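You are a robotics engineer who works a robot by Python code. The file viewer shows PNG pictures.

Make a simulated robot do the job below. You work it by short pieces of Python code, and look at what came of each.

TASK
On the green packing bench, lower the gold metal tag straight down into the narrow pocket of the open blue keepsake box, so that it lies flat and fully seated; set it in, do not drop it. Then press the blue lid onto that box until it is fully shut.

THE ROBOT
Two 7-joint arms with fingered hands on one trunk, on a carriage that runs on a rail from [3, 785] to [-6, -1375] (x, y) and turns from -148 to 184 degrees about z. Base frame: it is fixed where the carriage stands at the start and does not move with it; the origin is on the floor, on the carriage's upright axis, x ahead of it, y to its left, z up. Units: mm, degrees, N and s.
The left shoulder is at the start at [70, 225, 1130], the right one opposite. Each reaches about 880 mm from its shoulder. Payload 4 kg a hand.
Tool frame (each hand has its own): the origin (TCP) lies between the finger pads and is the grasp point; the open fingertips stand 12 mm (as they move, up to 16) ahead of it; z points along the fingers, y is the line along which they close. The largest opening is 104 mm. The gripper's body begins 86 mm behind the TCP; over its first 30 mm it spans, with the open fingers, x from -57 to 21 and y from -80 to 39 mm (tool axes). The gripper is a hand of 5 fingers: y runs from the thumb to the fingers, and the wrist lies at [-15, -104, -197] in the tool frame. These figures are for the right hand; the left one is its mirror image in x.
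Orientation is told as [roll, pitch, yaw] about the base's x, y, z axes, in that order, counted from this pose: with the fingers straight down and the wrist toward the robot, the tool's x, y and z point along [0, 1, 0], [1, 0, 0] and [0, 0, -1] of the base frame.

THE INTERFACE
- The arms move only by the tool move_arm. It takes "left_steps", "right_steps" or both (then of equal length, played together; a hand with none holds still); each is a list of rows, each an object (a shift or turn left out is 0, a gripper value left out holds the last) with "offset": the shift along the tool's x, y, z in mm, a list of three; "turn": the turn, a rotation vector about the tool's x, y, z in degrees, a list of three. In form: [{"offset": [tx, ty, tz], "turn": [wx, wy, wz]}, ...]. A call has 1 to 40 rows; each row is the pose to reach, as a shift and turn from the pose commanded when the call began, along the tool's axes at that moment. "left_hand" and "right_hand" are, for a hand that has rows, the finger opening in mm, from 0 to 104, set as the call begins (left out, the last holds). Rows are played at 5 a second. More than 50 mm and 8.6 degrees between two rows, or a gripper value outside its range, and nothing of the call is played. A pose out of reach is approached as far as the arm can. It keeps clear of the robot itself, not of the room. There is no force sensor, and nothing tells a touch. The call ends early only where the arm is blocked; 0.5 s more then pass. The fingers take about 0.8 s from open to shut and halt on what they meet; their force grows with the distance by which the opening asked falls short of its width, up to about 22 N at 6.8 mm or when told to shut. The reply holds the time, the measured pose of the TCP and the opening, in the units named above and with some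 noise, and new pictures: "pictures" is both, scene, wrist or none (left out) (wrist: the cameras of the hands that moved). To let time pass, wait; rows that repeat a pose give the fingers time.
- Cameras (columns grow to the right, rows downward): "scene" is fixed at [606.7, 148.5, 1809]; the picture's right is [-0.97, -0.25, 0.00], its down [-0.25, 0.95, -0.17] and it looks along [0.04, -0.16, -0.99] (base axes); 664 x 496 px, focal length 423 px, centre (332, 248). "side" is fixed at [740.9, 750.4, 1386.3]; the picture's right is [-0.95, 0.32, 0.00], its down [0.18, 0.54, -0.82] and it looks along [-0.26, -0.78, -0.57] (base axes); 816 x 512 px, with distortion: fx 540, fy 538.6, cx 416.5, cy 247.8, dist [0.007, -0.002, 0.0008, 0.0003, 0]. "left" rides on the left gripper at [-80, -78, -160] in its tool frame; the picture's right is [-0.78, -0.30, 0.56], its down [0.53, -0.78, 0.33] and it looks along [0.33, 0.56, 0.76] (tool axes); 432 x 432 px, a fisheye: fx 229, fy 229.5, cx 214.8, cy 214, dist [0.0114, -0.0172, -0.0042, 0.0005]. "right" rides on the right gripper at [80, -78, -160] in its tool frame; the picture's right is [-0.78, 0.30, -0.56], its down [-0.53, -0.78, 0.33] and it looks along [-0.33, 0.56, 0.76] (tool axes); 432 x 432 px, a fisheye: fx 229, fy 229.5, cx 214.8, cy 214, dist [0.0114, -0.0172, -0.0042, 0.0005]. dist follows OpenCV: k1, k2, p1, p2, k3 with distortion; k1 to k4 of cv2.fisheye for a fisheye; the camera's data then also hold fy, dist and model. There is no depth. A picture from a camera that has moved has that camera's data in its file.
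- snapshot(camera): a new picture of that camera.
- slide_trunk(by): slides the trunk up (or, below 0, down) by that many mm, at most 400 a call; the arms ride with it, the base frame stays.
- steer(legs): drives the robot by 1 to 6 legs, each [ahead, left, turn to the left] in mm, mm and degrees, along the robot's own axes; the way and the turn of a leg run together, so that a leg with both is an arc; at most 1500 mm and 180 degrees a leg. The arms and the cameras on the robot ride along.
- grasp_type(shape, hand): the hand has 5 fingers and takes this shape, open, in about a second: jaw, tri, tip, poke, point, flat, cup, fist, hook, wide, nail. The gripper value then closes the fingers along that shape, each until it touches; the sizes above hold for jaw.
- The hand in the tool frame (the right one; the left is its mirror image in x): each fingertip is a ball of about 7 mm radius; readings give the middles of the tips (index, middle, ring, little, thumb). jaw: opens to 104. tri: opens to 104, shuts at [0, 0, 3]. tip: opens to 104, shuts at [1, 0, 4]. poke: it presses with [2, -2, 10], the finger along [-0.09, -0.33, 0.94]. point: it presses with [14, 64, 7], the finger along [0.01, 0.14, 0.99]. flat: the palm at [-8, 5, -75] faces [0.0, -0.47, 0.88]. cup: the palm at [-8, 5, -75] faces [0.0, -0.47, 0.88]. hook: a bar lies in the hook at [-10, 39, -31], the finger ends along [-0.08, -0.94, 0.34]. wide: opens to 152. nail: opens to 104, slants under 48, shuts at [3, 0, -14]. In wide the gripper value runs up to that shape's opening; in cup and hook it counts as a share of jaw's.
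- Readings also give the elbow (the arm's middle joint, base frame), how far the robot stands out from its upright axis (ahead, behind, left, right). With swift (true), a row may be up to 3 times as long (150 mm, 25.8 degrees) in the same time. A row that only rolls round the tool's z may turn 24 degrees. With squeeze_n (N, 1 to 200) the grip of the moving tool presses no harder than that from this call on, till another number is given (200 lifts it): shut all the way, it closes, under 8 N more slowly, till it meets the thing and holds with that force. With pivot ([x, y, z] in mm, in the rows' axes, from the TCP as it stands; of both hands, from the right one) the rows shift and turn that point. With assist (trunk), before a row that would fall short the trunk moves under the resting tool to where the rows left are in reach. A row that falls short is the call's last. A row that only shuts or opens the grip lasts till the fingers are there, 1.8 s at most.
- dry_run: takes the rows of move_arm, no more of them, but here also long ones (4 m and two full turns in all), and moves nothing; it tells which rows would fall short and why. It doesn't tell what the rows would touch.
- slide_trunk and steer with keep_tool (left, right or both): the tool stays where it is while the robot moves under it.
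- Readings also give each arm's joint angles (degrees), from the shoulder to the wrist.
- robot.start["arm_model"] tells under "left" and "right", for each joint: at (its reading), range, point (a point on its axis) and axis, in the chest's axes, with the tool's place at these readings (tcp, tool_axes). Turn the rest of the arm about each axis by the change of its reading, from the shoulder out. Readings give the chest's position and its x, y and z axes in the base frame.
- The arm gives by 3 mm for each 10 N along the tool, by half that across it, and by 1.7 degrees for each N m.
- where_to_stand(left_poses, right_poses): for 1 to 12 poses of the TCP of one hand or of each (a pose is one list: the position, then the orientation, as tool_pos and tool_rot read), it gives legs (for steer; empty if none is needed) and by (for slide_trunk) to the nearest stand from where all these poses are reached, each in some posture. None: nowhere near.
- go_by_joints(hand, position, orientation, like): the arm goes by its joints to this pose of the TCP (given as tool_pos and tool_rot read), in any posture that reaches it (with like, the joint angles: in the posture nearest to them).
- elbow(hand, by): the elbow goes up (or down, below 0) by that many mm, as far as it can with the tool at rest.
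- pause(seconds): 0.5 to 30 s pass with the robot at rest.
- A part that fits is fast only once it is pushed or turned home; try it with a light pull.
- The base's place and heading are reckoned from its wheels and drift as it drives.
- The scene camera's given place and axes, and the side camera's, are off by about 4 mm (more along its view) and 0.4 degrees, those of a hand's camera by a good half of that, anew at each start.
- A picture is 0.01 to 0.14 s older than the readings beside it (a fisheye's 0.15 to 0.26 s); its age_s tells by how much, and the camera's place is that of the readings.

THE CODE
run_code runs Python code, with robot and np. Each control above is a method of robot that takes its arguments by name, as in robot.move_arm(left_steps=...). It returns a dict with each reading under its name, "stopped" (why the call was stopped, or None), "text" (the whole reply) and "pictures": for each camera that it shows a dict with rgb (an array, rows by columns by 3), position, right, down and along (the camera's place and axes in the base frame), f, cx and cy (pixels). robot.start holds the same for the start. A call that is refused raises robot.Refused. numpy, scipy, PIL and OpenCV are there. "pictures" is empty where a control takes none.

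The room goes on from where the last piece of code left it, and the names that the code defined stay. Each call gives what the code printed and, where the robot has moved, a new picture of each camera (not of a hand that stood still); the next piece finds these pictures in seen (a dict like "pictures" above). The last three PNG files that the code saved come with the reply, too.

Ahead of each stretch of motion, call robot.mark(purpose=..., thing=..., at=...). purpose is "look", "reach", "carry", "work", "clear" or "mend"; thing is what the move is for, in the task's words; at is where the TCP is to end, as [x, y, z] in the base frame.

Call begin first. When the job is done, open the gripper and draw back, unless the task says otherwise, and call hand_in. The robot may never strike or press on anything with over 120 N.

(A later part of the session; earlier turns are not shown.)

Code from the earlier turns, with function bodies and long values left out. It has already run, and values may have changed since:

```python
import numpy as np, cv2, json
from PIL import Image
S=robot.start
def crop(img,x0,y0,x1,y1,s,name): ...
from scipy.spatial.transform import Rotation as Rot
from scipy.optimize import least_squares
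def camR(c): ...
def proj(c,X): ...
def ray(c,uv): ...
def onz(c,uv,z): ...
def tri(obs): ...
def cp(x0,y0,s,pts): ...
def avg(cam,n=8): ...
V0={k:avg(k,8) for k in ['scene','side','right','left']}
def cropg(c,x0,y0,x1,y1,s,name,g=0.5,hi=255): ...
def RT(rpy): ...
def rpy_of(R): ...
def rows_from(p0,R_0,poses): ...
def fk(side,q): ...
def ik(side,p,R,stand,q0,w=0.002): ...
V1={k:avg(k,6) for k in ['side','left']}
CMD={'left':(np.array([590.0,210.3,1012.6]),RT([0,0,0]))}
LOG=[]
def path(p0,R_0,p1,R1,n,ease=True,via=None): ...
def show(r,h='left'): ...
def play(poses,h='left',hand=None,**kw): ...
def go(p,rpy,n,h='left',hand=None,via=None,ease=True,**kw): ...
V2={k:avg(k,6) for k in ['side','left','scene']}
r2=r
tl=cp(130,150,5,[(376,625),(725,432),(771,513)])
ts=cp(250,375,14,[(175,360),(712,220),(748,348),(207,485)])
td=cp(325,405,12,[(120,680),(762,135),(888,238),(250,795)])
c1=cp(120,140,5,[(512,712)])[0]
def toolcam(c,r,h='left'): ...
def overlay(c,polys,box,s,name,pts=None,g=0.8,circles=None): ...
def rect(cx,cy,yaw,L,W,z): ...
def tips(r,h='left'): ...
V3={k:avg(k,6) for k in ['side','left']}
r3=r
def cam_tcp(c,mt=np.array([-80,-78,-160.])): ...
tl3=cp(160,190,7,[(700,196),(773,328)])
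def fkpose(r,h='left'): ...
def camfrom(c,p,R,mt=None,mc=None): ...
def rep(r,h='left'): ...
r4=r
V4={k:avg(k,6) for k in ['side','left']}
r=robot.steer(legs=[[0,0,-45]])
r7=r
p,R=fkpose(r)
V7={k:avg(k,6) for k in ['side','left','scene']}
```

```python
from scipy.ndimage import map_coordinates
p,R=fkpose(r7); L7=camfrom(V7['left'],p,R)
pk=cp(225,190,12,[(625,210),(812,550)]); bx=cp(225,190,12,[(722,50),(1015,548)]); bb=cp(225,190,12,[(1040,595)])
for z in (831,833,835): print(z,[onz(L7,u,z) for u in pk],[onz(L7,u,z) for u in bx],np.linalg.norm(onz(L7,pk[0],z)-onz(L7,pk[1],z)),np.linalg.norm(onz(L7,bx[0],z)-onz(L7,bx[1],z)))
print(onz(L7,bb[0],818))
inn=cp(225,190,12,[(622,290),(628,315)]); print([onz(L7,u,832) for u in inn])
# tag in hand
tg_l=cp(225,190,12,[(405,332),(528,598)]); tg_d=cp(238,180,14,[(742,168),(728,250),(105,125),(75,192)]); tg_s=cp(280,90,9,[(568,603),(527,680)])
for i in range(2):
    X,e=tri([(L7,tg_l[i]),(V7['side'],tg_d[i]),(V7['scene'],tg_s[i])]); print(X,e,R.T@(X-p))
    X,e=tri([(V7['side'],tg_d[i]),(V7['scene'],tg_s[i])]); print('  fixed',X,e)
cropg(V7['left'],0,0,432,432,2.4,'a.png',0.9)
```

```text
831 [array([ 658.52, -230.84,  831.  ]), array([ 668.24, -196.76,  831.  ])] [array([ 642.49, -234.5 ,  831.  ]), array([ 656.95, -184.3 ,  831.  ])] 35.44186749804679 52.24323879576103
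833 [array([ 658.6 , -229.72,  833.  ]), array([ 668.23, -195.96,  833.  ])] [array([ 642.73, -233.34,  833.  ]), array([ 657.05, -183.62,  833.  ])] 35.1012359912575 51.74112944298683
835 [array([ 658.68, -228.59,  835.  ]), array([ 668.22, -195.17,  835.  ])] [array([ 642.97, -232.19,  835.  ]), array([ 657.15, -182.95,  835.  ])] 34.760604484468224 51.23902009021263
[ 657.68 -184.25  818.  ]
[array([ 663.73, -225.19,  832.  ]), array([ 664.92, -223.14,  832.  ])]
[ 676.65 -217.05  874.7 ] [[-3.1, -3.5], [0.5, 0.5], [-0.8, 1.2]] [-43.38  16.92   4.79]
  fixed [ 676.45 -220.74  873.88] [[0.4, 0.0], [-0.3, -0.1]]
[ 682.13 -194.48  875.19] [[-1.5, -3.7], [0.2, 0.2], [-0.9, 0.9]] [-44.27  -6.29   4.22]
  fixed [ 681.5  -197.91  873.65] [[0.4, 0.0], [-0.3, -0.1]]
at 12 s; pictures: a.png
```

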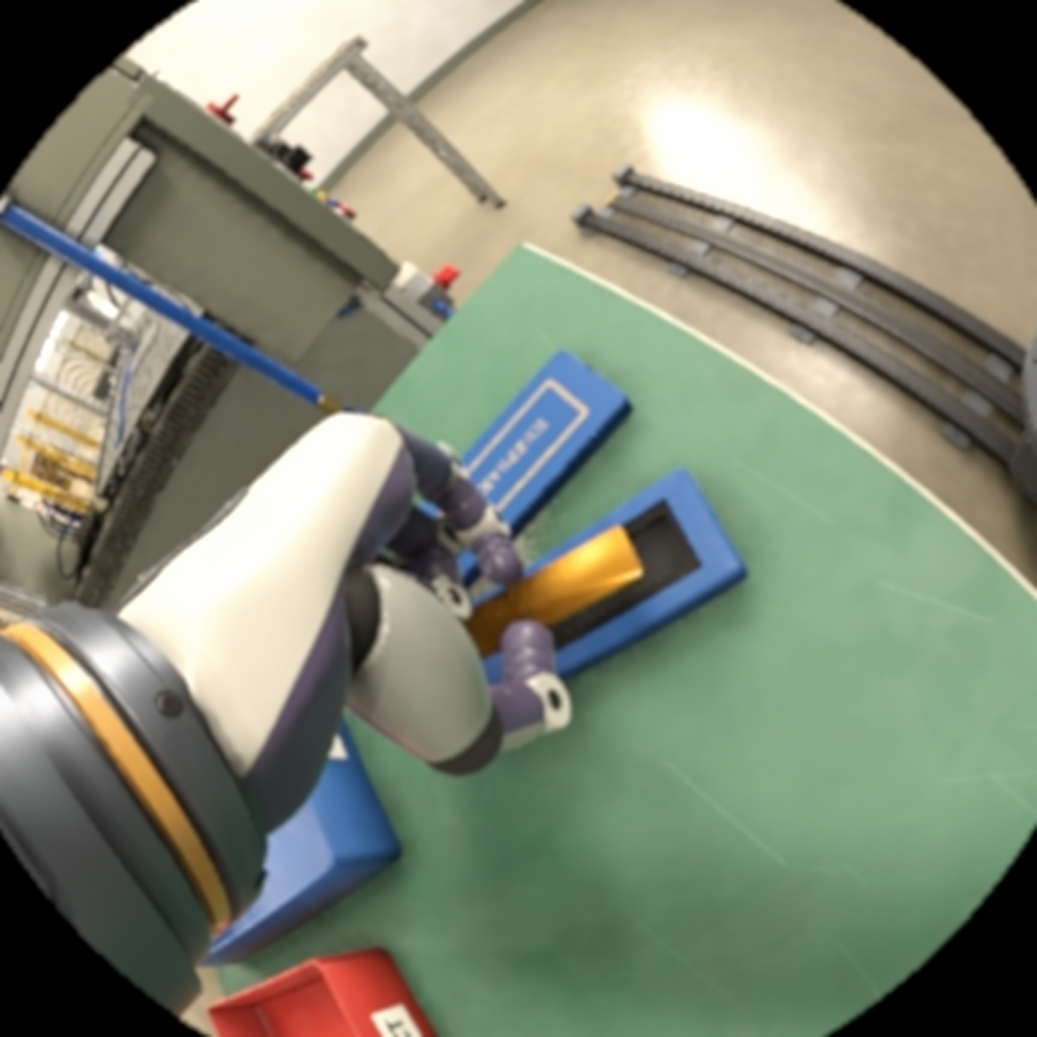

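```python
PAR={}; SIG={}; PRI={}
def addp(n,v,s): PAR[n]=np.array(v,float).ravel().copy(); PRI[n]=PAR[n].copy(); SIG[n]=np.ones_like(PAR[n])*np.array(s,float)
addp('scene',[0]*6,[3,3,5,.35,.35,.35]); addp('side',[0]*6,[3,3,5,.35,.35,.35])
addp('left',[0]*6,[2,2,3,.25,.25,.25]); addp('right',[0]*6,[2.5,2.5,3,.25,.25,.25])
addp('turn',[0,0,0],[2,2,.6]); addp('bench',[818],[5])
addp('box',[709.5,-231,-15.6,127,53,14.5],[20,20,5,5,5,5]); addp('ins',[99,34],[5,5])
addp('lid',[698.8,-321.8,0,133,60,10.5],[20,20,5,5,5,5]); addp('frm',[96,35.4],[5,5])
addp('tag0',[667.3,346.3,28.3,88,19.5,2],[20,20,5,5,5,1])
addp('tagh',[-2.5,0,-6.5,0,7,0],[10,10,10,10,15,10])
VIEWS={}
def addview(n,c,kind,r=None,turned=False):
    v=dict(c=c,kind=kind,turned=turned,r=r); VIEWS[n]=v
    if kind=='left':
        v['p'],v['R']=fkpose(r); addp('h'+n,[0]*6,[.45,.45,.45,.06,.06,.06])
def handpose(n,Q):
    v=VIEWS[n]; d=Q['h'+n]; p=v['p']+d[:3]; R=Rot.from_rotvec(d[3:],degrees=True).as_matrix()@v['R']
    if v['turned']:
        t=Q['turn']; Z=Rot.from_euler('z',t[2],degrees=True).as_matrix(); p=Z@p+[t[0],t[1],0]; R=Z@R
    return p,R
def getcam(n,Q):
    v=VIEWS[n]; c=v['c']
    if v['kind']=='left': c=camfrom(c,*handpose(n,Q))
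    else: c=dict(c)
    d=Q[v['kind']]; M=camR(c); c['position']=c['position']+M.T@d[:3]
    c['right'],c['down'],c['along']=Rot.from_rotvec(d[3:],degrees=True).as_matrix()@M
    return c
def geom(name,Q):
    b=Q['bench'][0]; base,_,arg=name.partition('@'); o,_,suf=base.partition('.')
    if o.startswith('box'):
        k=Q[o]; d=Q['box']
        if suf=='t': return rect(*k[:3],d[3],d[4],b+d[5])
        if suf=='b': return rect(*k[:3],d[3],d[4],b)
        if suf=='i': return rect(*k[:3],*Q['ins'],b+d[5])
    if o=='lid':
        k=Q[o]
        if suf=='t': return rect(*k[:5],b+k[5])
        if suf=='b': return rect(*k[:5],b)
        if suf=='f': return rect(*k[:3],*Q['frm'],b+k[5])
    if o=='tag0':
        k=Q[o]; return rect(*k[:5],b+(k[5] if suf=='t' else 0))
    if o.startswith('tagh'):
        k=Q['tag0']; h=Q[o]; p,R=handpose(arg,Q)
        X=rect(0,0,0,k[3],k[4],0 if suf=='t' else k[5])[[1,0,3,2]]
        return p+(h[:3]+X@Rot.from_rotvec(h[3:],degrees=True).as_matrix().T)@R.T
    return GEOX[o](suf,arg,Q)
GEOX={}
def feat(im,mode):
    r,g,b=im[...,0],im[...,1],im[...,2]
    if mode=='bg': return b-g
    if mode=='bgn': return (b-g)/(b+g+20)*100
    if mode=='rg': return r-g
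    if mode=='rb': return r-b
    if mode=='rgn': return (r-g)/(r+g+20)*100
    if mode=='b': return b
    if mode=='g': return g
    if mode=='r': return r
    return (r+g+b)/3
EDG=[]
def edge(view,obj,i,mode,sign,t0=.08,t1=.92,w=1,n=None): EDG.append(dict(view=view,obj=obj,i=i,mode=mode,sign=sign,t0=t0,t1=t1,w=w,n=n))
def detect(e,Q,rng=2.5):
    c=getcam(e['view'],Q); G=geom(e['obj'],Q); A,B=G[e['i']],G[(e['i']+1)%4]; C=G.mean(0)
    ln=np.linalg.norm(np.diff(proj(c,[A+(B-A)*e['t0'],A+(B-A)*e['t1']]),axis=0)); n=e['n'] or int(np.clip(ln/4,2,8))
    F=feat(VIEWS[e['view']]['c']['rgbf'],e['mode']); out=[]; dt=(e['t1']-e['t0'])/n
    for t in e['t0']+dt*(np.arange(n)+.5):
        X=A+(B-A)*t; u=proj(c,X)[0]; tg=proj(c,X+(B-A)*.01)[0]-u; tg/=np.linalg.norm(tg); nr=np.array([-tg[1],tg[0]])
        if nr@(proj(c,X+(C-X)*.05)[0]-u)>0: nr=-nr
        s=np.arange(-rng-2,rng+2.01,.1); al=np.linspace(-1,1,9)*ln/n/2
        U=u+s[:,None,None]*nr+al[None,:,None]*tg-.5
        pr=map_coordinates(F,[U[...,1],U[...,0]],order=3,mode='nearest').mean(1)
        from scipy.ndimage import gaussian_filter1d as gf
        g=gf(pr,5,order=1,mode='nearest')*(e['sign'] if e['sign'] else 1)
        if e['sign']==0: g=gf(pr,6,mode='nearest')
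        m=np.abs(s)<=rng; k=np.argmax(np.where(m,g,-1e9))
        if abs(s[k])<rng-.05: out.append((t,u+s[k]*nr,nr))
    e['obs']=out
PTS=[]
def resid(Q,keys,info=False):
    cams={n:getcam(n,Q) for n in set([e['view'] for e in EDG]+[p[0] for p in PTS])}; gs={}; res=[]; inf=[]
    for e in EDG:
        if not e['obs']: continue
        if e['obj'] not in gs: gs[e['obj']]=geom(e['obj'],Q)
        G=gs[e['obj']]; A,B=G[e['i']],G[(e['i']+1)%4]; t=np.array([o[0] for o in e['obs']])
        U=proj(cams[e['view']],A+(B-A)*t[:,None]); d=np.einsum('ij,ij->i',np.array([o[1] for o in e['obs']])-U,np.array([o[2] for o in e['obs']]))
        m=d.mean(); res.append(np.r_[m/.25,(d-m)/.3]*e['w']); inf.append((e['view'],e['obj'],e['i'],len(d),round(m,2),round(d.std(),2)))
    for v,f,uv,s in PTS:
        d=uv-proj(cams[v],f(Q))[0]; res.append(d/s); inf.append((v,'pt',np.round(d,2)))
    for k in keys: res.append((Q[k]-PRI[k])/SIG[k])
    for f in EXTRA: res.append(np.atleast_1d(f(Q)))
    return inf if info else np.concatenate(res)
EXTRA=[]
def solve(keys=None,rngs=(2.5,1.5),pr=True):
    keys=keys or list(PAR)
    def unpack(x):
        Q=dict(PAR); i=0
        for k in keys: Q[k]=x[i:i+len(PAR[k])]; i+=len(PAR[k])
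        return Q
    for rg in rngs:
        if rg:
            for e in EDG:
                if not e.get('fix'): detect(e,PAR,rg)
        s=least_squares(lambda x:resid(unpack(x),keys),np.concatenate([PAR[k] for k in keys]),loss='soft_l1',f_scale=2,diff_step=None,x_scale=np.concatenate([np.minimum(SIG[k],2) for k in keys]),max_nfev=8)
        PAR.update(unpack(s.x))
    sd_=np.sqrt(np.diag(np.linalg.pinv(s.jac.T@s.jac))); i=0
    for k in keys:
        if pr: print(k,np.round(PAR[k],2),'+-',np.round(sd_[i:i+len(PAR[k])],2))
        i+=len(PAR[k])
addview('sc0',V0['scene'],'scene'); addview('sd0',V0['side'],'side'); addview('r0',V0['right'],'right')
addview('l1',V1['left'],'left',S); addview('l2',V2['left'],'left',r2); addview('l3',V3['left'],'left',r3); addview('l4',V4['left'],'left',r4)
addview('l7',V7['left'],'left',r7,True); addview('sc7',V7['scene'],'scene'); addview('sd7',V7['side'],'side')
# rect corner order: 0(+L,+W) 1(+L,-W) 2(-L,-W) 3(-L,+W); edges 0 far end,1 right(-y) side,2 near end,3 left(+y) side
def pt(v,o,i,uv,s=.7): PTS.append((v,(lambda Q,o=o,i=i:geom(o,Q)[i]),np.array(uv,float),s))
for i,k in enumerate([1,2,3,0]):
    pt('sc0','tag0.t',k,ts[i]); pt('sd0','tag0.t',k,td[i])
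    pt('sc0','box.i',k,cp(290,95,10,[(265,437),(620,633),(548,752),(192,555)])[i]); pt('sd0','box.i',k,cp(230,170,10,[(235,375),(720,360),(697,445),(205,460)])[i]); pt('r0','box.i',k,cp(105,140,9,[(535,265),(275,470),(185,367),(452,168)])[i])
    pt('sc0','lid.f',k,cp(290,95,10,[(372,168),(750,260),(715,390),(335,295)])[i]); pt('sd0','lid.f',k,cp(230,170,10,[(243,213),(683,150),(703,220),(255,287)])[i]); pt('r0','lid.f',k,cp(105,140,9,[(763,452),(615,738),(497,657),(655,378)])[i])
for i,k in enumerate([1,2,3]): pt('l2','tag0.t',k,tl[i])
pt('l1','tag0.t',2,c1); pt('l3','tag0.t',2,tl3[0]); pt('l3','tag0.t',3,tl3[1])
pt('l7','box.i',2,pk[0]); pt('l7','box.i',3,pk[1]); pt('l7','lid.f',2,cp(140,150,5,[(443,45)])[0]); pt('l7','lid.f',3,cp(140,150,5,[(522,105)])[0])
for i,k in enumerate([2,3]): pt('l7','tagh.t@l7',k,tg_l[i]); pt('sc7','tagh.t@l7',k,tg_s[i])
for i,k in enumerate([2,3,1,0]): pt('sd7','tagh.t@l7',k,tg_d[i],1.)
# fingertips seen by the hand camera, and the bench height from the touch
def tip_pt(v,k,uv,s=1.0):
    def f(Q):
        p,R=handpose(v,Q); return p+R@np.array(VIEWS[v]['r']['left_fingertips'][k])
    PTS.append((v,f,np.array(uv,float),s))
tip_pt('l3',0,cp(160,190,7,[(315,265)])[0]); tip_pt('l3',4,cp(160,190,7,[(428,608)])[0])
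import time; t=time.time(); solve(rngs=(0,0)); print(time.time()-t)
```

```text
scene [-0.26  0.14  5.74  0.11  0.    0.1 ] +- [2.68 2.71 3.48 0.15 0.17 0.16]
side [ 0.77  0.54 -4.22 -0.11 -0.04 -0.21] +- [2.3  2.5  3.38 0.17 0.16 0.23]
left [-0.67 -0.16 -0.18  0.02  0.08  0.03] +- [0.82 0.91 1.97 0.19 0.21 0.22]
right [ 0.82  0.33  0.26  0.03 -0.06  0.02] +- [2.03 2.08 2.66 0.22 0.21 0.23]
turn [-0.61 -0.12 -0.35] +- [1.53 1.87 0.22]
bench [817.92] +- [1.9]
box [ 709.31 -230.87  -15.84  127.     53.     16.28] +- [1.75 2.34 0.54 5.   5.   2.3 ]
ins [98.34 34.54] +- [0.94 0.8 ]
lid [ 697.8  -320.43   -0.31  133.     60.     12.73] +- [1.9  2.65 0.61 5.   5.   2.42]
frm [95.33 34.83] +- [0.99 0.96]
tag0 [667.63 346.54  28.16  87.89  19.54   1.84] +- [1.07 0.78 0.44 0.72 0.49 0.97]
tagh [-0.99 -0.24 -5.36 -6.6   5.8   1.09] +- [1.06 2.1  2.68 5.12 1.91 1.98]
hl1 [ 0.02  0.    0.01  0.   -0.   -0.  ] +- [0.44 0.44 0.45 0.06 0.06 0.06]
hl2 [ 0.13  0.08  0.09  0.   -0.    0.01] +- [0.4  0.4  0.44 0.06 0.06 0.06]
hl3 [-0.13 -0.08 -0.01 -0.   -0.   -0.  ] +- [0.4  0.4  0.44 0.06 0.06 0.06]
hl4 [ 0.  0.  0. -0.  0. -0.] +- [0.45 0.45 0.45 0.06 0.06 0.06]
hl7 [-0.03 -0.01 -0.06 -0.   -0.    0.  ] +- [0.45 0.45 0.45 0.06 0.06 0.06]
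8.49146056175232
at 12 s; pictures: none, as the robot has not moved
```

```python
EDG.clear()
for v in ['sc0','sd0','r0']:
    for i in range(4):
        edge(v,'box.i',i,'b',1,*( (.2,.8) if i%2==0 else (.06,.94)))
        if not (v=='sd0' and i%2==1): edge(v,'lid.f',i,'r',0,*( (.2,.8) if i%2==0 else (.06,.94)))
E=(.2,.8); Ls=(.08,.92)
for v,o,spec in [('sc0','box','ttbb'),('r0','box','tbbt'),('sc0','lid','ttbb'),('r0','lid','ttbb')]:
    for i,ch in enumerate(spec): edge(v,o+'.'+ch,i,'bg' if ch=='t' else 'g',-1 if ch=='t' else 1,*(E if i%2==0 else Ls),w=1 if ch=='t' else .5)
edge('sd0','box.t',0,'bg',-1,*E); edge('sd0','box.t',1,'bg',-1,.55,.92); edge('sd0','box.t',3,'b',-1); edge('sd0','box.b',3,'g',1)
edge('sd0','lid.t',0,'bg',-1,*E); edge('sd0','lid.t',1,'bg',-1); edge('sd0','lid.t',3,'b',-1); edge('sd0','lid.b',3,'g',1,.08,.5)
# hand camera over the box
edge('l7','box.i',2,'b',1,.12,.88); edge('l7','box.i',3,'b',1,.04,.55); edge('l7','box.i',1,'b',1,.87,.97)
edge('l7','box.t',2,'bg',-1,.12,.85); edge('l7','box.t',1,'bg',-1,.75,.95); edge('l7','box.b',3,'g',1,.05,.55); edge('l7','box.t',3,'b',-1,.05,.55,w=.5)
edge('l7','lid.t',2,'bg',-1,.12,.85); edge('l7','lid.t',1,'bg',-1,.45,.95); edge('l7','lid.t',3,'b',-1,.05,.55); edge('l7','lid.b',3,'g',1,.05,.55)
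edge('l7','lid.f',2,'r',0,.2,.8); edge('l7','lid.f',1,'r',0,.4,.92); edge('l7','lid.f',3,'r',0,.08,.6)
# tag on the bench
for i in range(4):
    edge('sc0','tag0.t',i,'rb',-1,*(E if i%2==0 else Ls),w=.6); edge('sd0','tag0.t',i,'rb',-1,*(E if i%2==0 else Ls),w=.6)
edge('l2','tag0.t',1,'rb',-1,.35,.95); edge('l2','tag0.t',2,'rb',-1,*E); edge('l2','tag0.t',3,'rb',-1,.05,.65,w=.6); edge('l2','tag0.t',0,'rb',-1,.35,.85)
for v in ['l3','l4']:
    edge(v,'tag0.t',1,'rb',-1,.35,.95); edge(v,'tag0.t',2,'rb',-1,*E); edge(v,'tag0.t',3,'rb',-1,.05,.45,w=.6)
# tag in the hand
edge('l7','tagh.t@l7',1,'rb',-1,.58,.95); edge('l7','tagh.t@l7',2,'rb',-1,*E); edge('l7','tagh.t@l7',3,'rb',-1,.05,.42,w=.6); edge('l7','tagh.t@l7',1,'rb',-1,.28,.42,w=.6)
edge('sd7','tagh.t@l7',0,'rb',-1,*E); edge('sd7','tagh.t@l7',2,'rb',-1,*E)
for a,b_,i in [(.04,.17,1),(.62,.95,1),(.05,.38,3),(.8,.95,3)]: edge('sd7','tagh.t@l7',i,'rb',-1,a,b_,w=.7)
edge('sc7','tagh.t@l7',1,'rb',-1,.6,.95); edge('sc7','tagh.t@l7',2,'rb',-1,*E); edge('sc7','tagh.t@l7',3,'rb',-1,.05,.4)
PTS[:]=[(v,f,uv,1.5) for v,f,uv,s in PTS[:-2]]+PTS[-2:]
t=time.time(); solve(rngs=(2.5,1.5)); print(time.time()-t)
for x in resid(PAR,[],True):
    if x[1]!='pt' and (abs(x[4])>.35 or x[5]>.3): print(x)
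def ov(n,objs,box,s,name,g=0.8):
    overlay(getcam(n,PAR),[(geom(o,PAR),(255,0,0)) for o in objs],box,s,name,pts=[o[1] for e in EDG if e['view']==n for o in e['obs']],g=g)
ov('l7',['box.t','box.b','box.i','lid.t','lid.b','lid.f','tagh.t@l7'],(170,135,320,295),7,'a.png')
ov('sd7',['box.t','box.b','box.i','lid.t','lid.b','tagh.t@l7'],(238,175,315,230),14,'b.png')
ov('sc0',['box.t','box.b','box.i','lid.t','lid.b','lid.f'],(295,100,380,185),12,'c.png')
```

```text
scene [ 0.71 -0.17  5.22  0.13  0.05  0.03] +- [2.59 2.58 2.83 0.15 0.16 0.14]
side [ 0.61 -0.68 -3.29 -0.04 -0.04 -0.16] +- [1.97 2.27 2.69 0.14 0.14 0.15]
left [-0.49  0.34  0.37 -0.09  0.16  0.09] +- [0.76 0.83 1.66 0.18 0.18 0.17]
right [ 1.05  0.23  0.79  0.06 -0.05  0.  ] +- [1.98 1.9  2.09 0.2  0.2  0.18]
turn [-0.47  0.23 -0.34] +- [1.37 1.77 0.17]
bench [818.6] +- [1.71]
box [ 709.56 -230.98  -15.93  127.2    54.59   14.3 ] +- [1.62 2.06 0.2  0.71 0.53 0.5 ]
ins [98.34 35.29] +- [0.56 0.37]
lid [ 697.92 -320.62   -0.41  133.36   61.38   10.82] +- [1.73 2.32 0.22 0.74 0.58 0.46]
frm [94.46 35.08] +- [0.54 0.49]
tag0 [667.68 346.71  27.77  88.17  20.11   1.74] +- [1.13 0.67 0.24 0.49 0.25 0.86]
tagh [-0.6  -1.19 -5.51 -2.21  6.   -0.98] +- [0.91 0.98 1.68 1.91 0.88 0.68]
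hl1 [-0.01  0.01  0.    0.    0.    0.  ] +- [0.45 0.45 0.45 0.06 0.06 0.06]
hl2 [ 0.33  0.12  0.18  0.   -0.    0.  ] +- [0.35 0.33 0.43 0.06 0.06 0.06]
hl3 [-0.24 -0.27  0.   -0.    0.    0.  ] +- [0.33 0.33 0.42 0.06 0.06 0.06]
hl4 [-0.04  0.15 -0.09 -0.    0.    0.  ] +- [0.33 0.33 0.42 0.06 0.06 0.06]
hl7 [-0.02  0.01 -0.09 -0.01  0.   -0.  ] +- [0.44 0.45 0.44 0.06 0.06 0.06]
47.2869610786438
('r0', 'box.b', 1, 8, np.float64(0.99), np.float64(0.29))
('sc0', 'lid.b', 2, 3, np.float64(0.11), np.float64(1.03))
('r0', 'lid.b', 3, 8, np.float64(0.52), np.float64(0.12))
('sd0', 'box.t', 0, 2, np.float64(-0.36), np.float64(0.05))
('l7', 'box.t', 1, 5, np.float64(-0.48), np.float64(0.04))
('l7', 'box.t', 3, 8, np.float64(0.46), np.float64(0.12))
('sc0', 'tag0.t', 2, 2, np.float64(0.19), np.float64(0.4))
('l7', 'tagh.t@l7', 1, 3, np.float64(-0.4), np.float64(0.17))
('sc7', 'tagh.t@l7', 3, 3, np.float64(0.36), np.float64(0.18))
at 12 s; pictures: a.png, b.png, c.png
```

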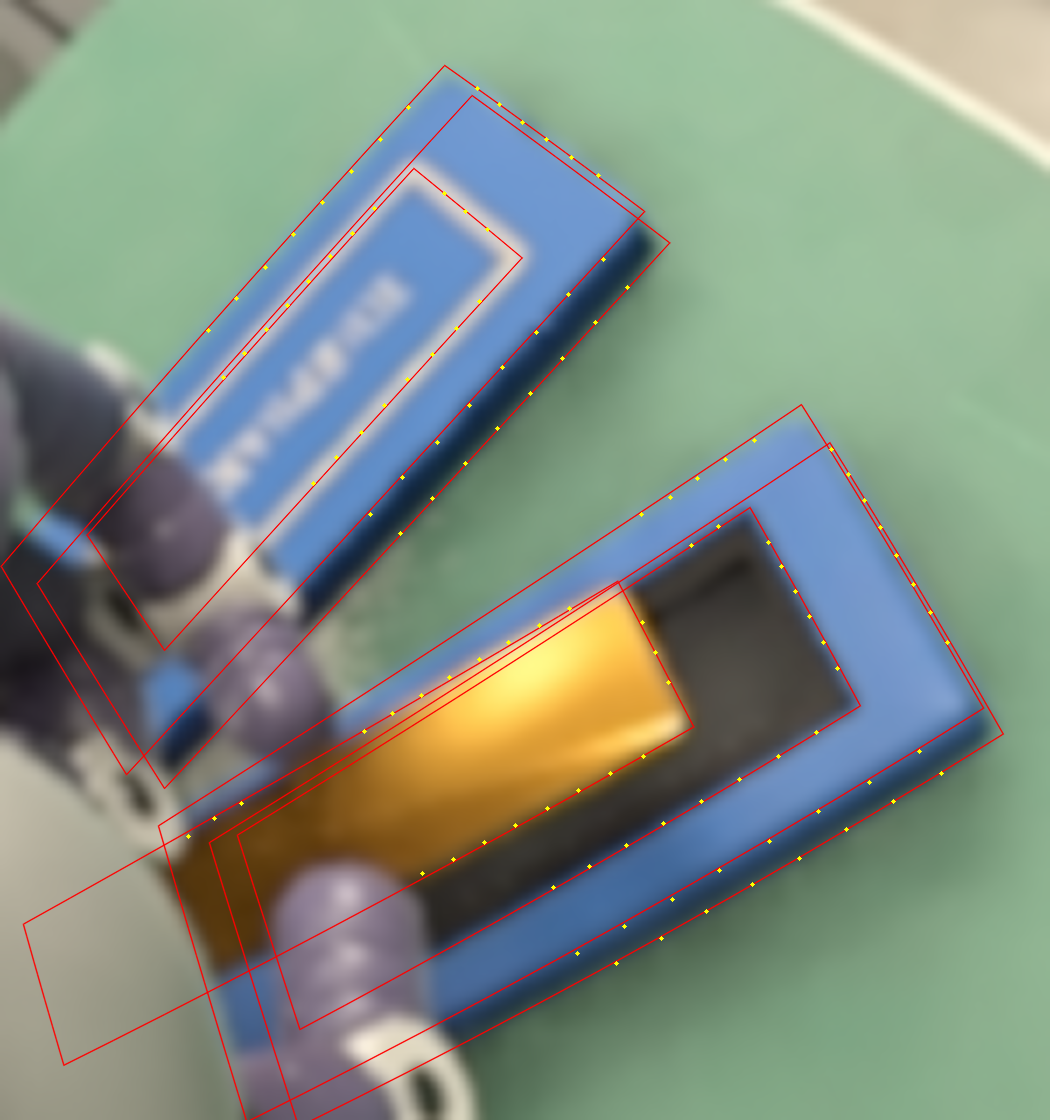

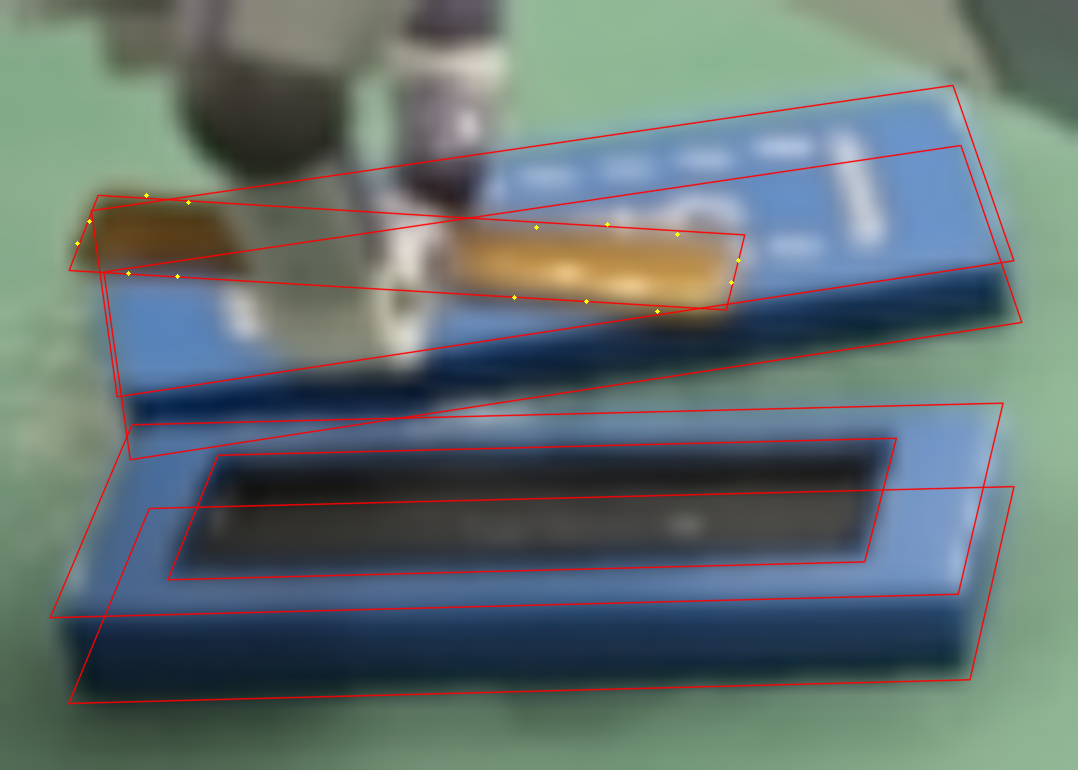

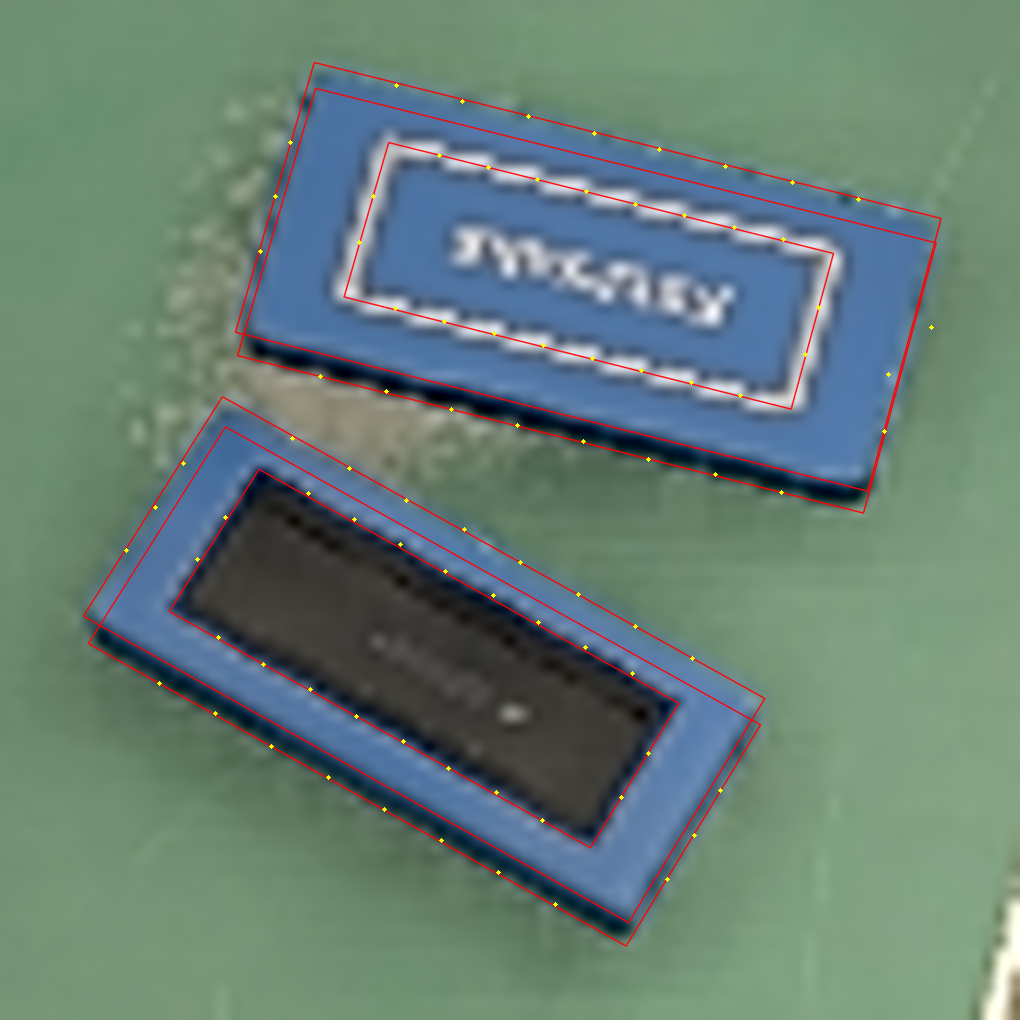

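```python
def rectify(n,k,z,xr,yr,res=.1):
    c=getcam(n,PAR); xs=np.arange(*xr,res); ys=np.arange(*yr,res); X,Y=np.meshgrid(xs,ys)
    cs,sn=np.cos(np.radians(k[2])),np.sin(np.radians(k[2]))
    W=np.stack([k[0]+cs*X-sn*Y,k[1]+sn*X+cs*Y,X*0+z],-1).reshape(-1,3); U=proj(c,W)-.5
    im=np.stack([map_coordinates(VIEWS[n]['c']['rgbf'][...,j],[U[:,1],U[:,0]],order=3) for j in range(3)],-1).reshape(len(ys),len(xs),3)
    return im,xs,ys
ztop=PAR['bench'][0]+PAR['box'][5]
im,xs,ys=rectify('l7',PAR['box'],ztop,(-70,10),(-32,32),.08)
Image.fromarray((np.clip(im/100,0,1)*255).astype(np.uint8)).save('a.png')
m=(xs>-43)&(xs<-35); pr=im[:,m].mean((1))
for y in np.arange(-20,20,.8): i=np.argmin(abs(ys-y)); print(round(y,1),pr[i].round(1))
m=(ys>-12)&(ys<-9.5); pr=im[m].mean(0)
print('x'); 
for x in np.arange(-52,-38,.8): i=np.argmin(abs(xs-x)); print(round(x,1),pr[i].round(1))
c=getcam('l7',PAR); k=PAR['box']; Zr=Rot.from_euler('z',-k[2],degrees=True).as_matrix(); print('cam in box',Zr@(c['position']-[k[0],k[1],ztop]))
im,xs,ys=rectify('sd0',PAR['box'],ztop,(-70,70),(-32,32),.13)
Image.fromarray((np.clip(im/100,0,1)*255).astype(np.uint8)).save('b.png')
m=(xs>-40)&(xs<40); pr=im[:,m].mean((1))
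for y in np.arange(-20,20,1.5): i=np.argmin(abs(ys-y)); print(round(y,1),pr[i].round(1))
im,xs,ys=rectify('r0',PAR['box'],ztop,(-70,70),(-32,32),.13)
Image.fromarray((np.clip(im/100,0,1)*255).astype(np.uint8)).save('c.png')
```

```text
-20.0 [ 88.6 124.9 182.1]
-19.2 [ 82.6 114.4 165.3]
-18.4 [ 71.2  96.5 138.4]
-17.6 [ 57.   74.7 105.3]
-16.8 [45.4 55.4 74.4]
-16.0 [40.8 44.3 53.2]
-15.2 [41.9 41.2 42.6]
-14.4 [44.1 41.3 38.6]
-13.6 [44.3 40.7 36.5]
-12.8 [41.5 38.1 33.7]
-12.0 [36.3 33.3 29.5]
-11.2 [30.7 28.1 24.9]
-10.4 [27.8 25.4 22.8]
-9.6 [29.2 26.8 24.4]
-8.8 [33.2 30.6 28.3]
-8.0 [36.8 34.1 31.7]
-7.2 [39.2 36.5 33.8]
-6.4 [40.8 38.  35.1]
-5.6 [42.1 39.4 36.2]
-4.8 [43.4 40.8 37.2]
-4.0 [45.2 42.4 38.5]
-3.2 [47.1 44.3 39.9]
-2.4 [48.9 45.9 41.3]
-1.6 [50.6 47.6 42.7]
-0.8 [52.  49.1 44.1]
0.0 [53.1 50.3 45. ]
0.8 [53.9 50.9 45.6]
1.6 [54.7 51.5 46.2]
2.4 [55.7 52.5 47. ]
3.2 [56.3 53.2 47.6]
4.0 [56.9 54.  48.2]
4.8 [57.4 54.5 48.6]
5.6 [57.8 54.8 48.7]
6.4 [57.9 54.9 48.7]
7.2 [57.8 54.7 48.6]
8.0 [57.3 54.3 48.2]
8.8 [57.1 53.9 47.9]
9.6 [56.8 53.5 47.7]
10.4 [56.4 53.  47.2]
11.2 [56.4 52.8 46.9]
12.0 [56.3 52.4 46.4]
12.8 [56.1 51.9 45.9]
13.6 [56.1 51.5 45.8]
14.4 [55.8 51.6 46.9]
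15.2 [54.9 52.1 50.4]
16.0 [54.4 55.4 60.1]
16.8 [59.6 67.  82. ]
17.6 [ 71.1  86.7 114.3]
18.4 [ 83.  107.  146.7]
19.2 [ 90.3 120.9 169.7]
x
-52.0 [ 90.5 130.5 192.1]
-51.2 [ 89.9 128.2 187.2]
-50.4 [ 85.5 119.5 172.7]
-49.6 [ 74.6 101.5 145. ]
-48.8 [ 60.3  78.1 108.8]
-48.0 [48.5 57.4 74.8]
-47.2 [43.6 45.8 52.2]
-46.4 [41.8 40.2 40. ]
-45.6 [37.6 34.6 31.7]
-44.8 [31.6 28.5 25. ]
-44.0 [27.3 24.5 21.3]
-43.2 [26.1 23.4 20.5]
-42.4 [26.4 23.9 21.1]
-41.6 [27.  24.7 21.8]
-40.8 [28.2 25.8 22.8]
-40.0 [29.3 26.8 23.7]
-39.2 [30.1 27.6 24.5]
-38.4 [30.5 28.  25. ]
cam in box [-72.3   96.81 205.97]
-20.0 [ 70.9  95.5 128. ]
-18.5 [ 58.6  79.5 108.5]
-17.0 [47.9 64.9 89.3]
-15.5 [38.5 51.2 70. ]
-14.0 [32.5 41.5 55.2]
-12.5 [27.8 33.6 42.3]
-11.0 [24.3 27.5 32.2]
-9.5 [22.2 23.7 25.7]
-8.0 [22.2 22.5 22.6]
-6.5 [25.2 24.8 23.8]
-5.0 [31.6 30.8 28.9]
-3.5 [38.7 37.7 35.3]
-2.0 [45.5 44.5 41.7]
-0.5 [49.9 48.9 45.7]
1.0 [52.9 51.9 48.5]
2.5 [55.2 54.3 50.8]
4.0 [57.7 56.9 53.4]
5.5 [59.  58.5 55.5]
7.0 [58.4 58.5 56.7]
8.5 [55.2 56.6 56.8]
10.0 [50.9 53.9 57.2]
11.5 [46.3 52.1 59.9]
13.0 [44.6 53.7 66.9]
14.5 [47.6 61.2 81.1]
16.0 [ 55.2  73.3 100. ]
17.5 [ 66.8  89.8 123.6]
19.0 [ 76.8 104.1 143.7]
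at 12 s; pictures: a.png, b.png, c.png
```

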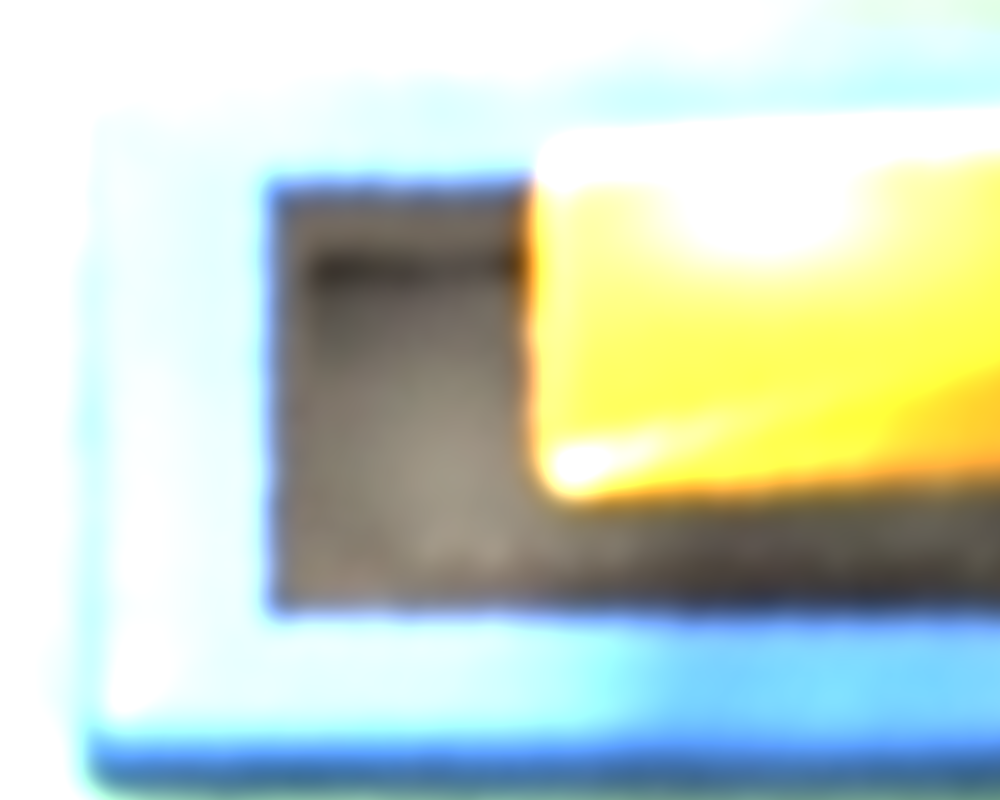

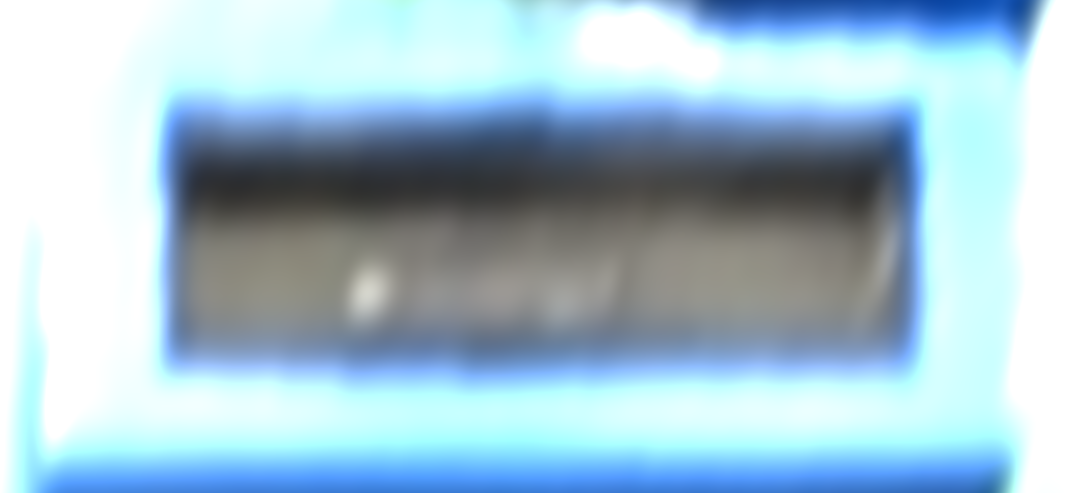

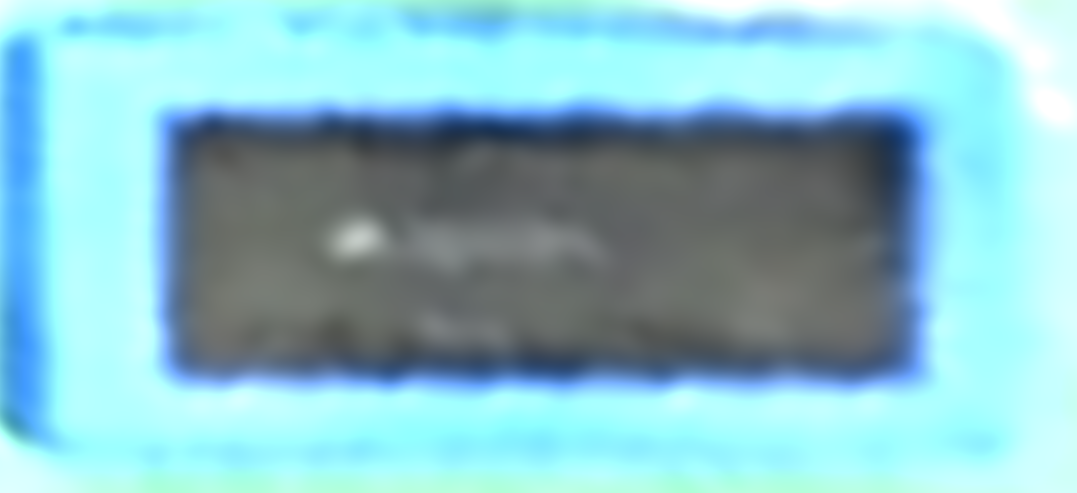

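```python
CMD['left']=handpose('l7',PAR)
def world_fk(r):
    p,R=fkpose(r); t=PAR['turn']; Z=Rot.from_euler('z',t[2],degrees=True).as_matrix(); return Z@p+[t[0],t[1],0],Z@R
def rep(r,h='left'):
    p,R=world_fk(r); print('  fk',np.round(p,1),np.round(rpy_of(R),2),' fk-cmd',np.round(p-CMD[h][0],1))
def tag_target(h,above,bx='box'):
    k=PAR[bx]; Rt=RT([0,0,k[2]-90]); R=Rt@Rot.from_rotvec([0,h[4]-0.8,h[5]],degrees=True).as_matrix().T
    c=np.array([k[0],k[1],PAR['bench'][0]+PAR['box'][5]+above+2]); return c-R@h[:3],R
pT,RTg=tag_target(PAR['tagh'],7); print(CMD['left'][0],rpy_of(CMD['left'][1]),pT,rpy_of(RTg))
print(robot.dry_run(left_steps=rows_from(*CMD['left'],[(pT,RTg),(pT-[0,0,10],RTg)]))['text'])
r=go(pT,RTg,7,via=pT+[0,0,30]); rep(r); r8=r
V8={k:avg(k,10) for k in ['side','left','scene']}
addview('l8',V8['left'],'left',r8,True); addview('sc8',V8['scene'],'scene'); addview('sd8',V8['side'],'side')
ov('l8',['box.t','box.i','tagh.t@l8'],(180,175,320,300),8,'a.png')
ov('sd8',['box.t','box.i','tagh.t@l8'],(238,180,315,230),14,'b.png')
cropg(V8['left'],180,175,320,300,8,'c.png',0.6)
```

```text
[ 721.22 -216.66  879.43] [   0.11   -0.2  -106.18] [ 709.3  -232.16  836.36] [  -5.2    -0.04 -106.91]
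every row is in reach
left fingertips at the last pose, as now bent (base frame): [[704.0, -242.0, 840.0], [725.0, -231.0, 882.0], [741.0, -233.0, 888.0], [753.0, -236.0, 892.0], [713.0, -214.0, 842.0]]
t 14.1 stopped None pos [708.8, -230.1, 834.9] rot [-5.2, 0.0, -106.6] w 13.9
  cmd [ 709.3 -232.2  836.4] [  -5.2   -0.  -106.9] tips [[-3.3, 14.4, -12.8], [8.8, -2.8, -57.1], [24.4, -6.2, -64.0], [36.5, -5.7, -68.8], [-2.6, -15.7, -15.1]] q [61.6, 33.3, -34.6, 44.4, 81.7, -85.2, -63.5] chest [0.3, 0.5, 1130.1]
  fk [ 708.4 -232.8  835.8] [  -5.28   -0.14 -106.67]  fk-cmd [-0.9 -0.6 -0.6]
at 14 s; pictures: scene, left, side, a.png, b.png, c.png
```

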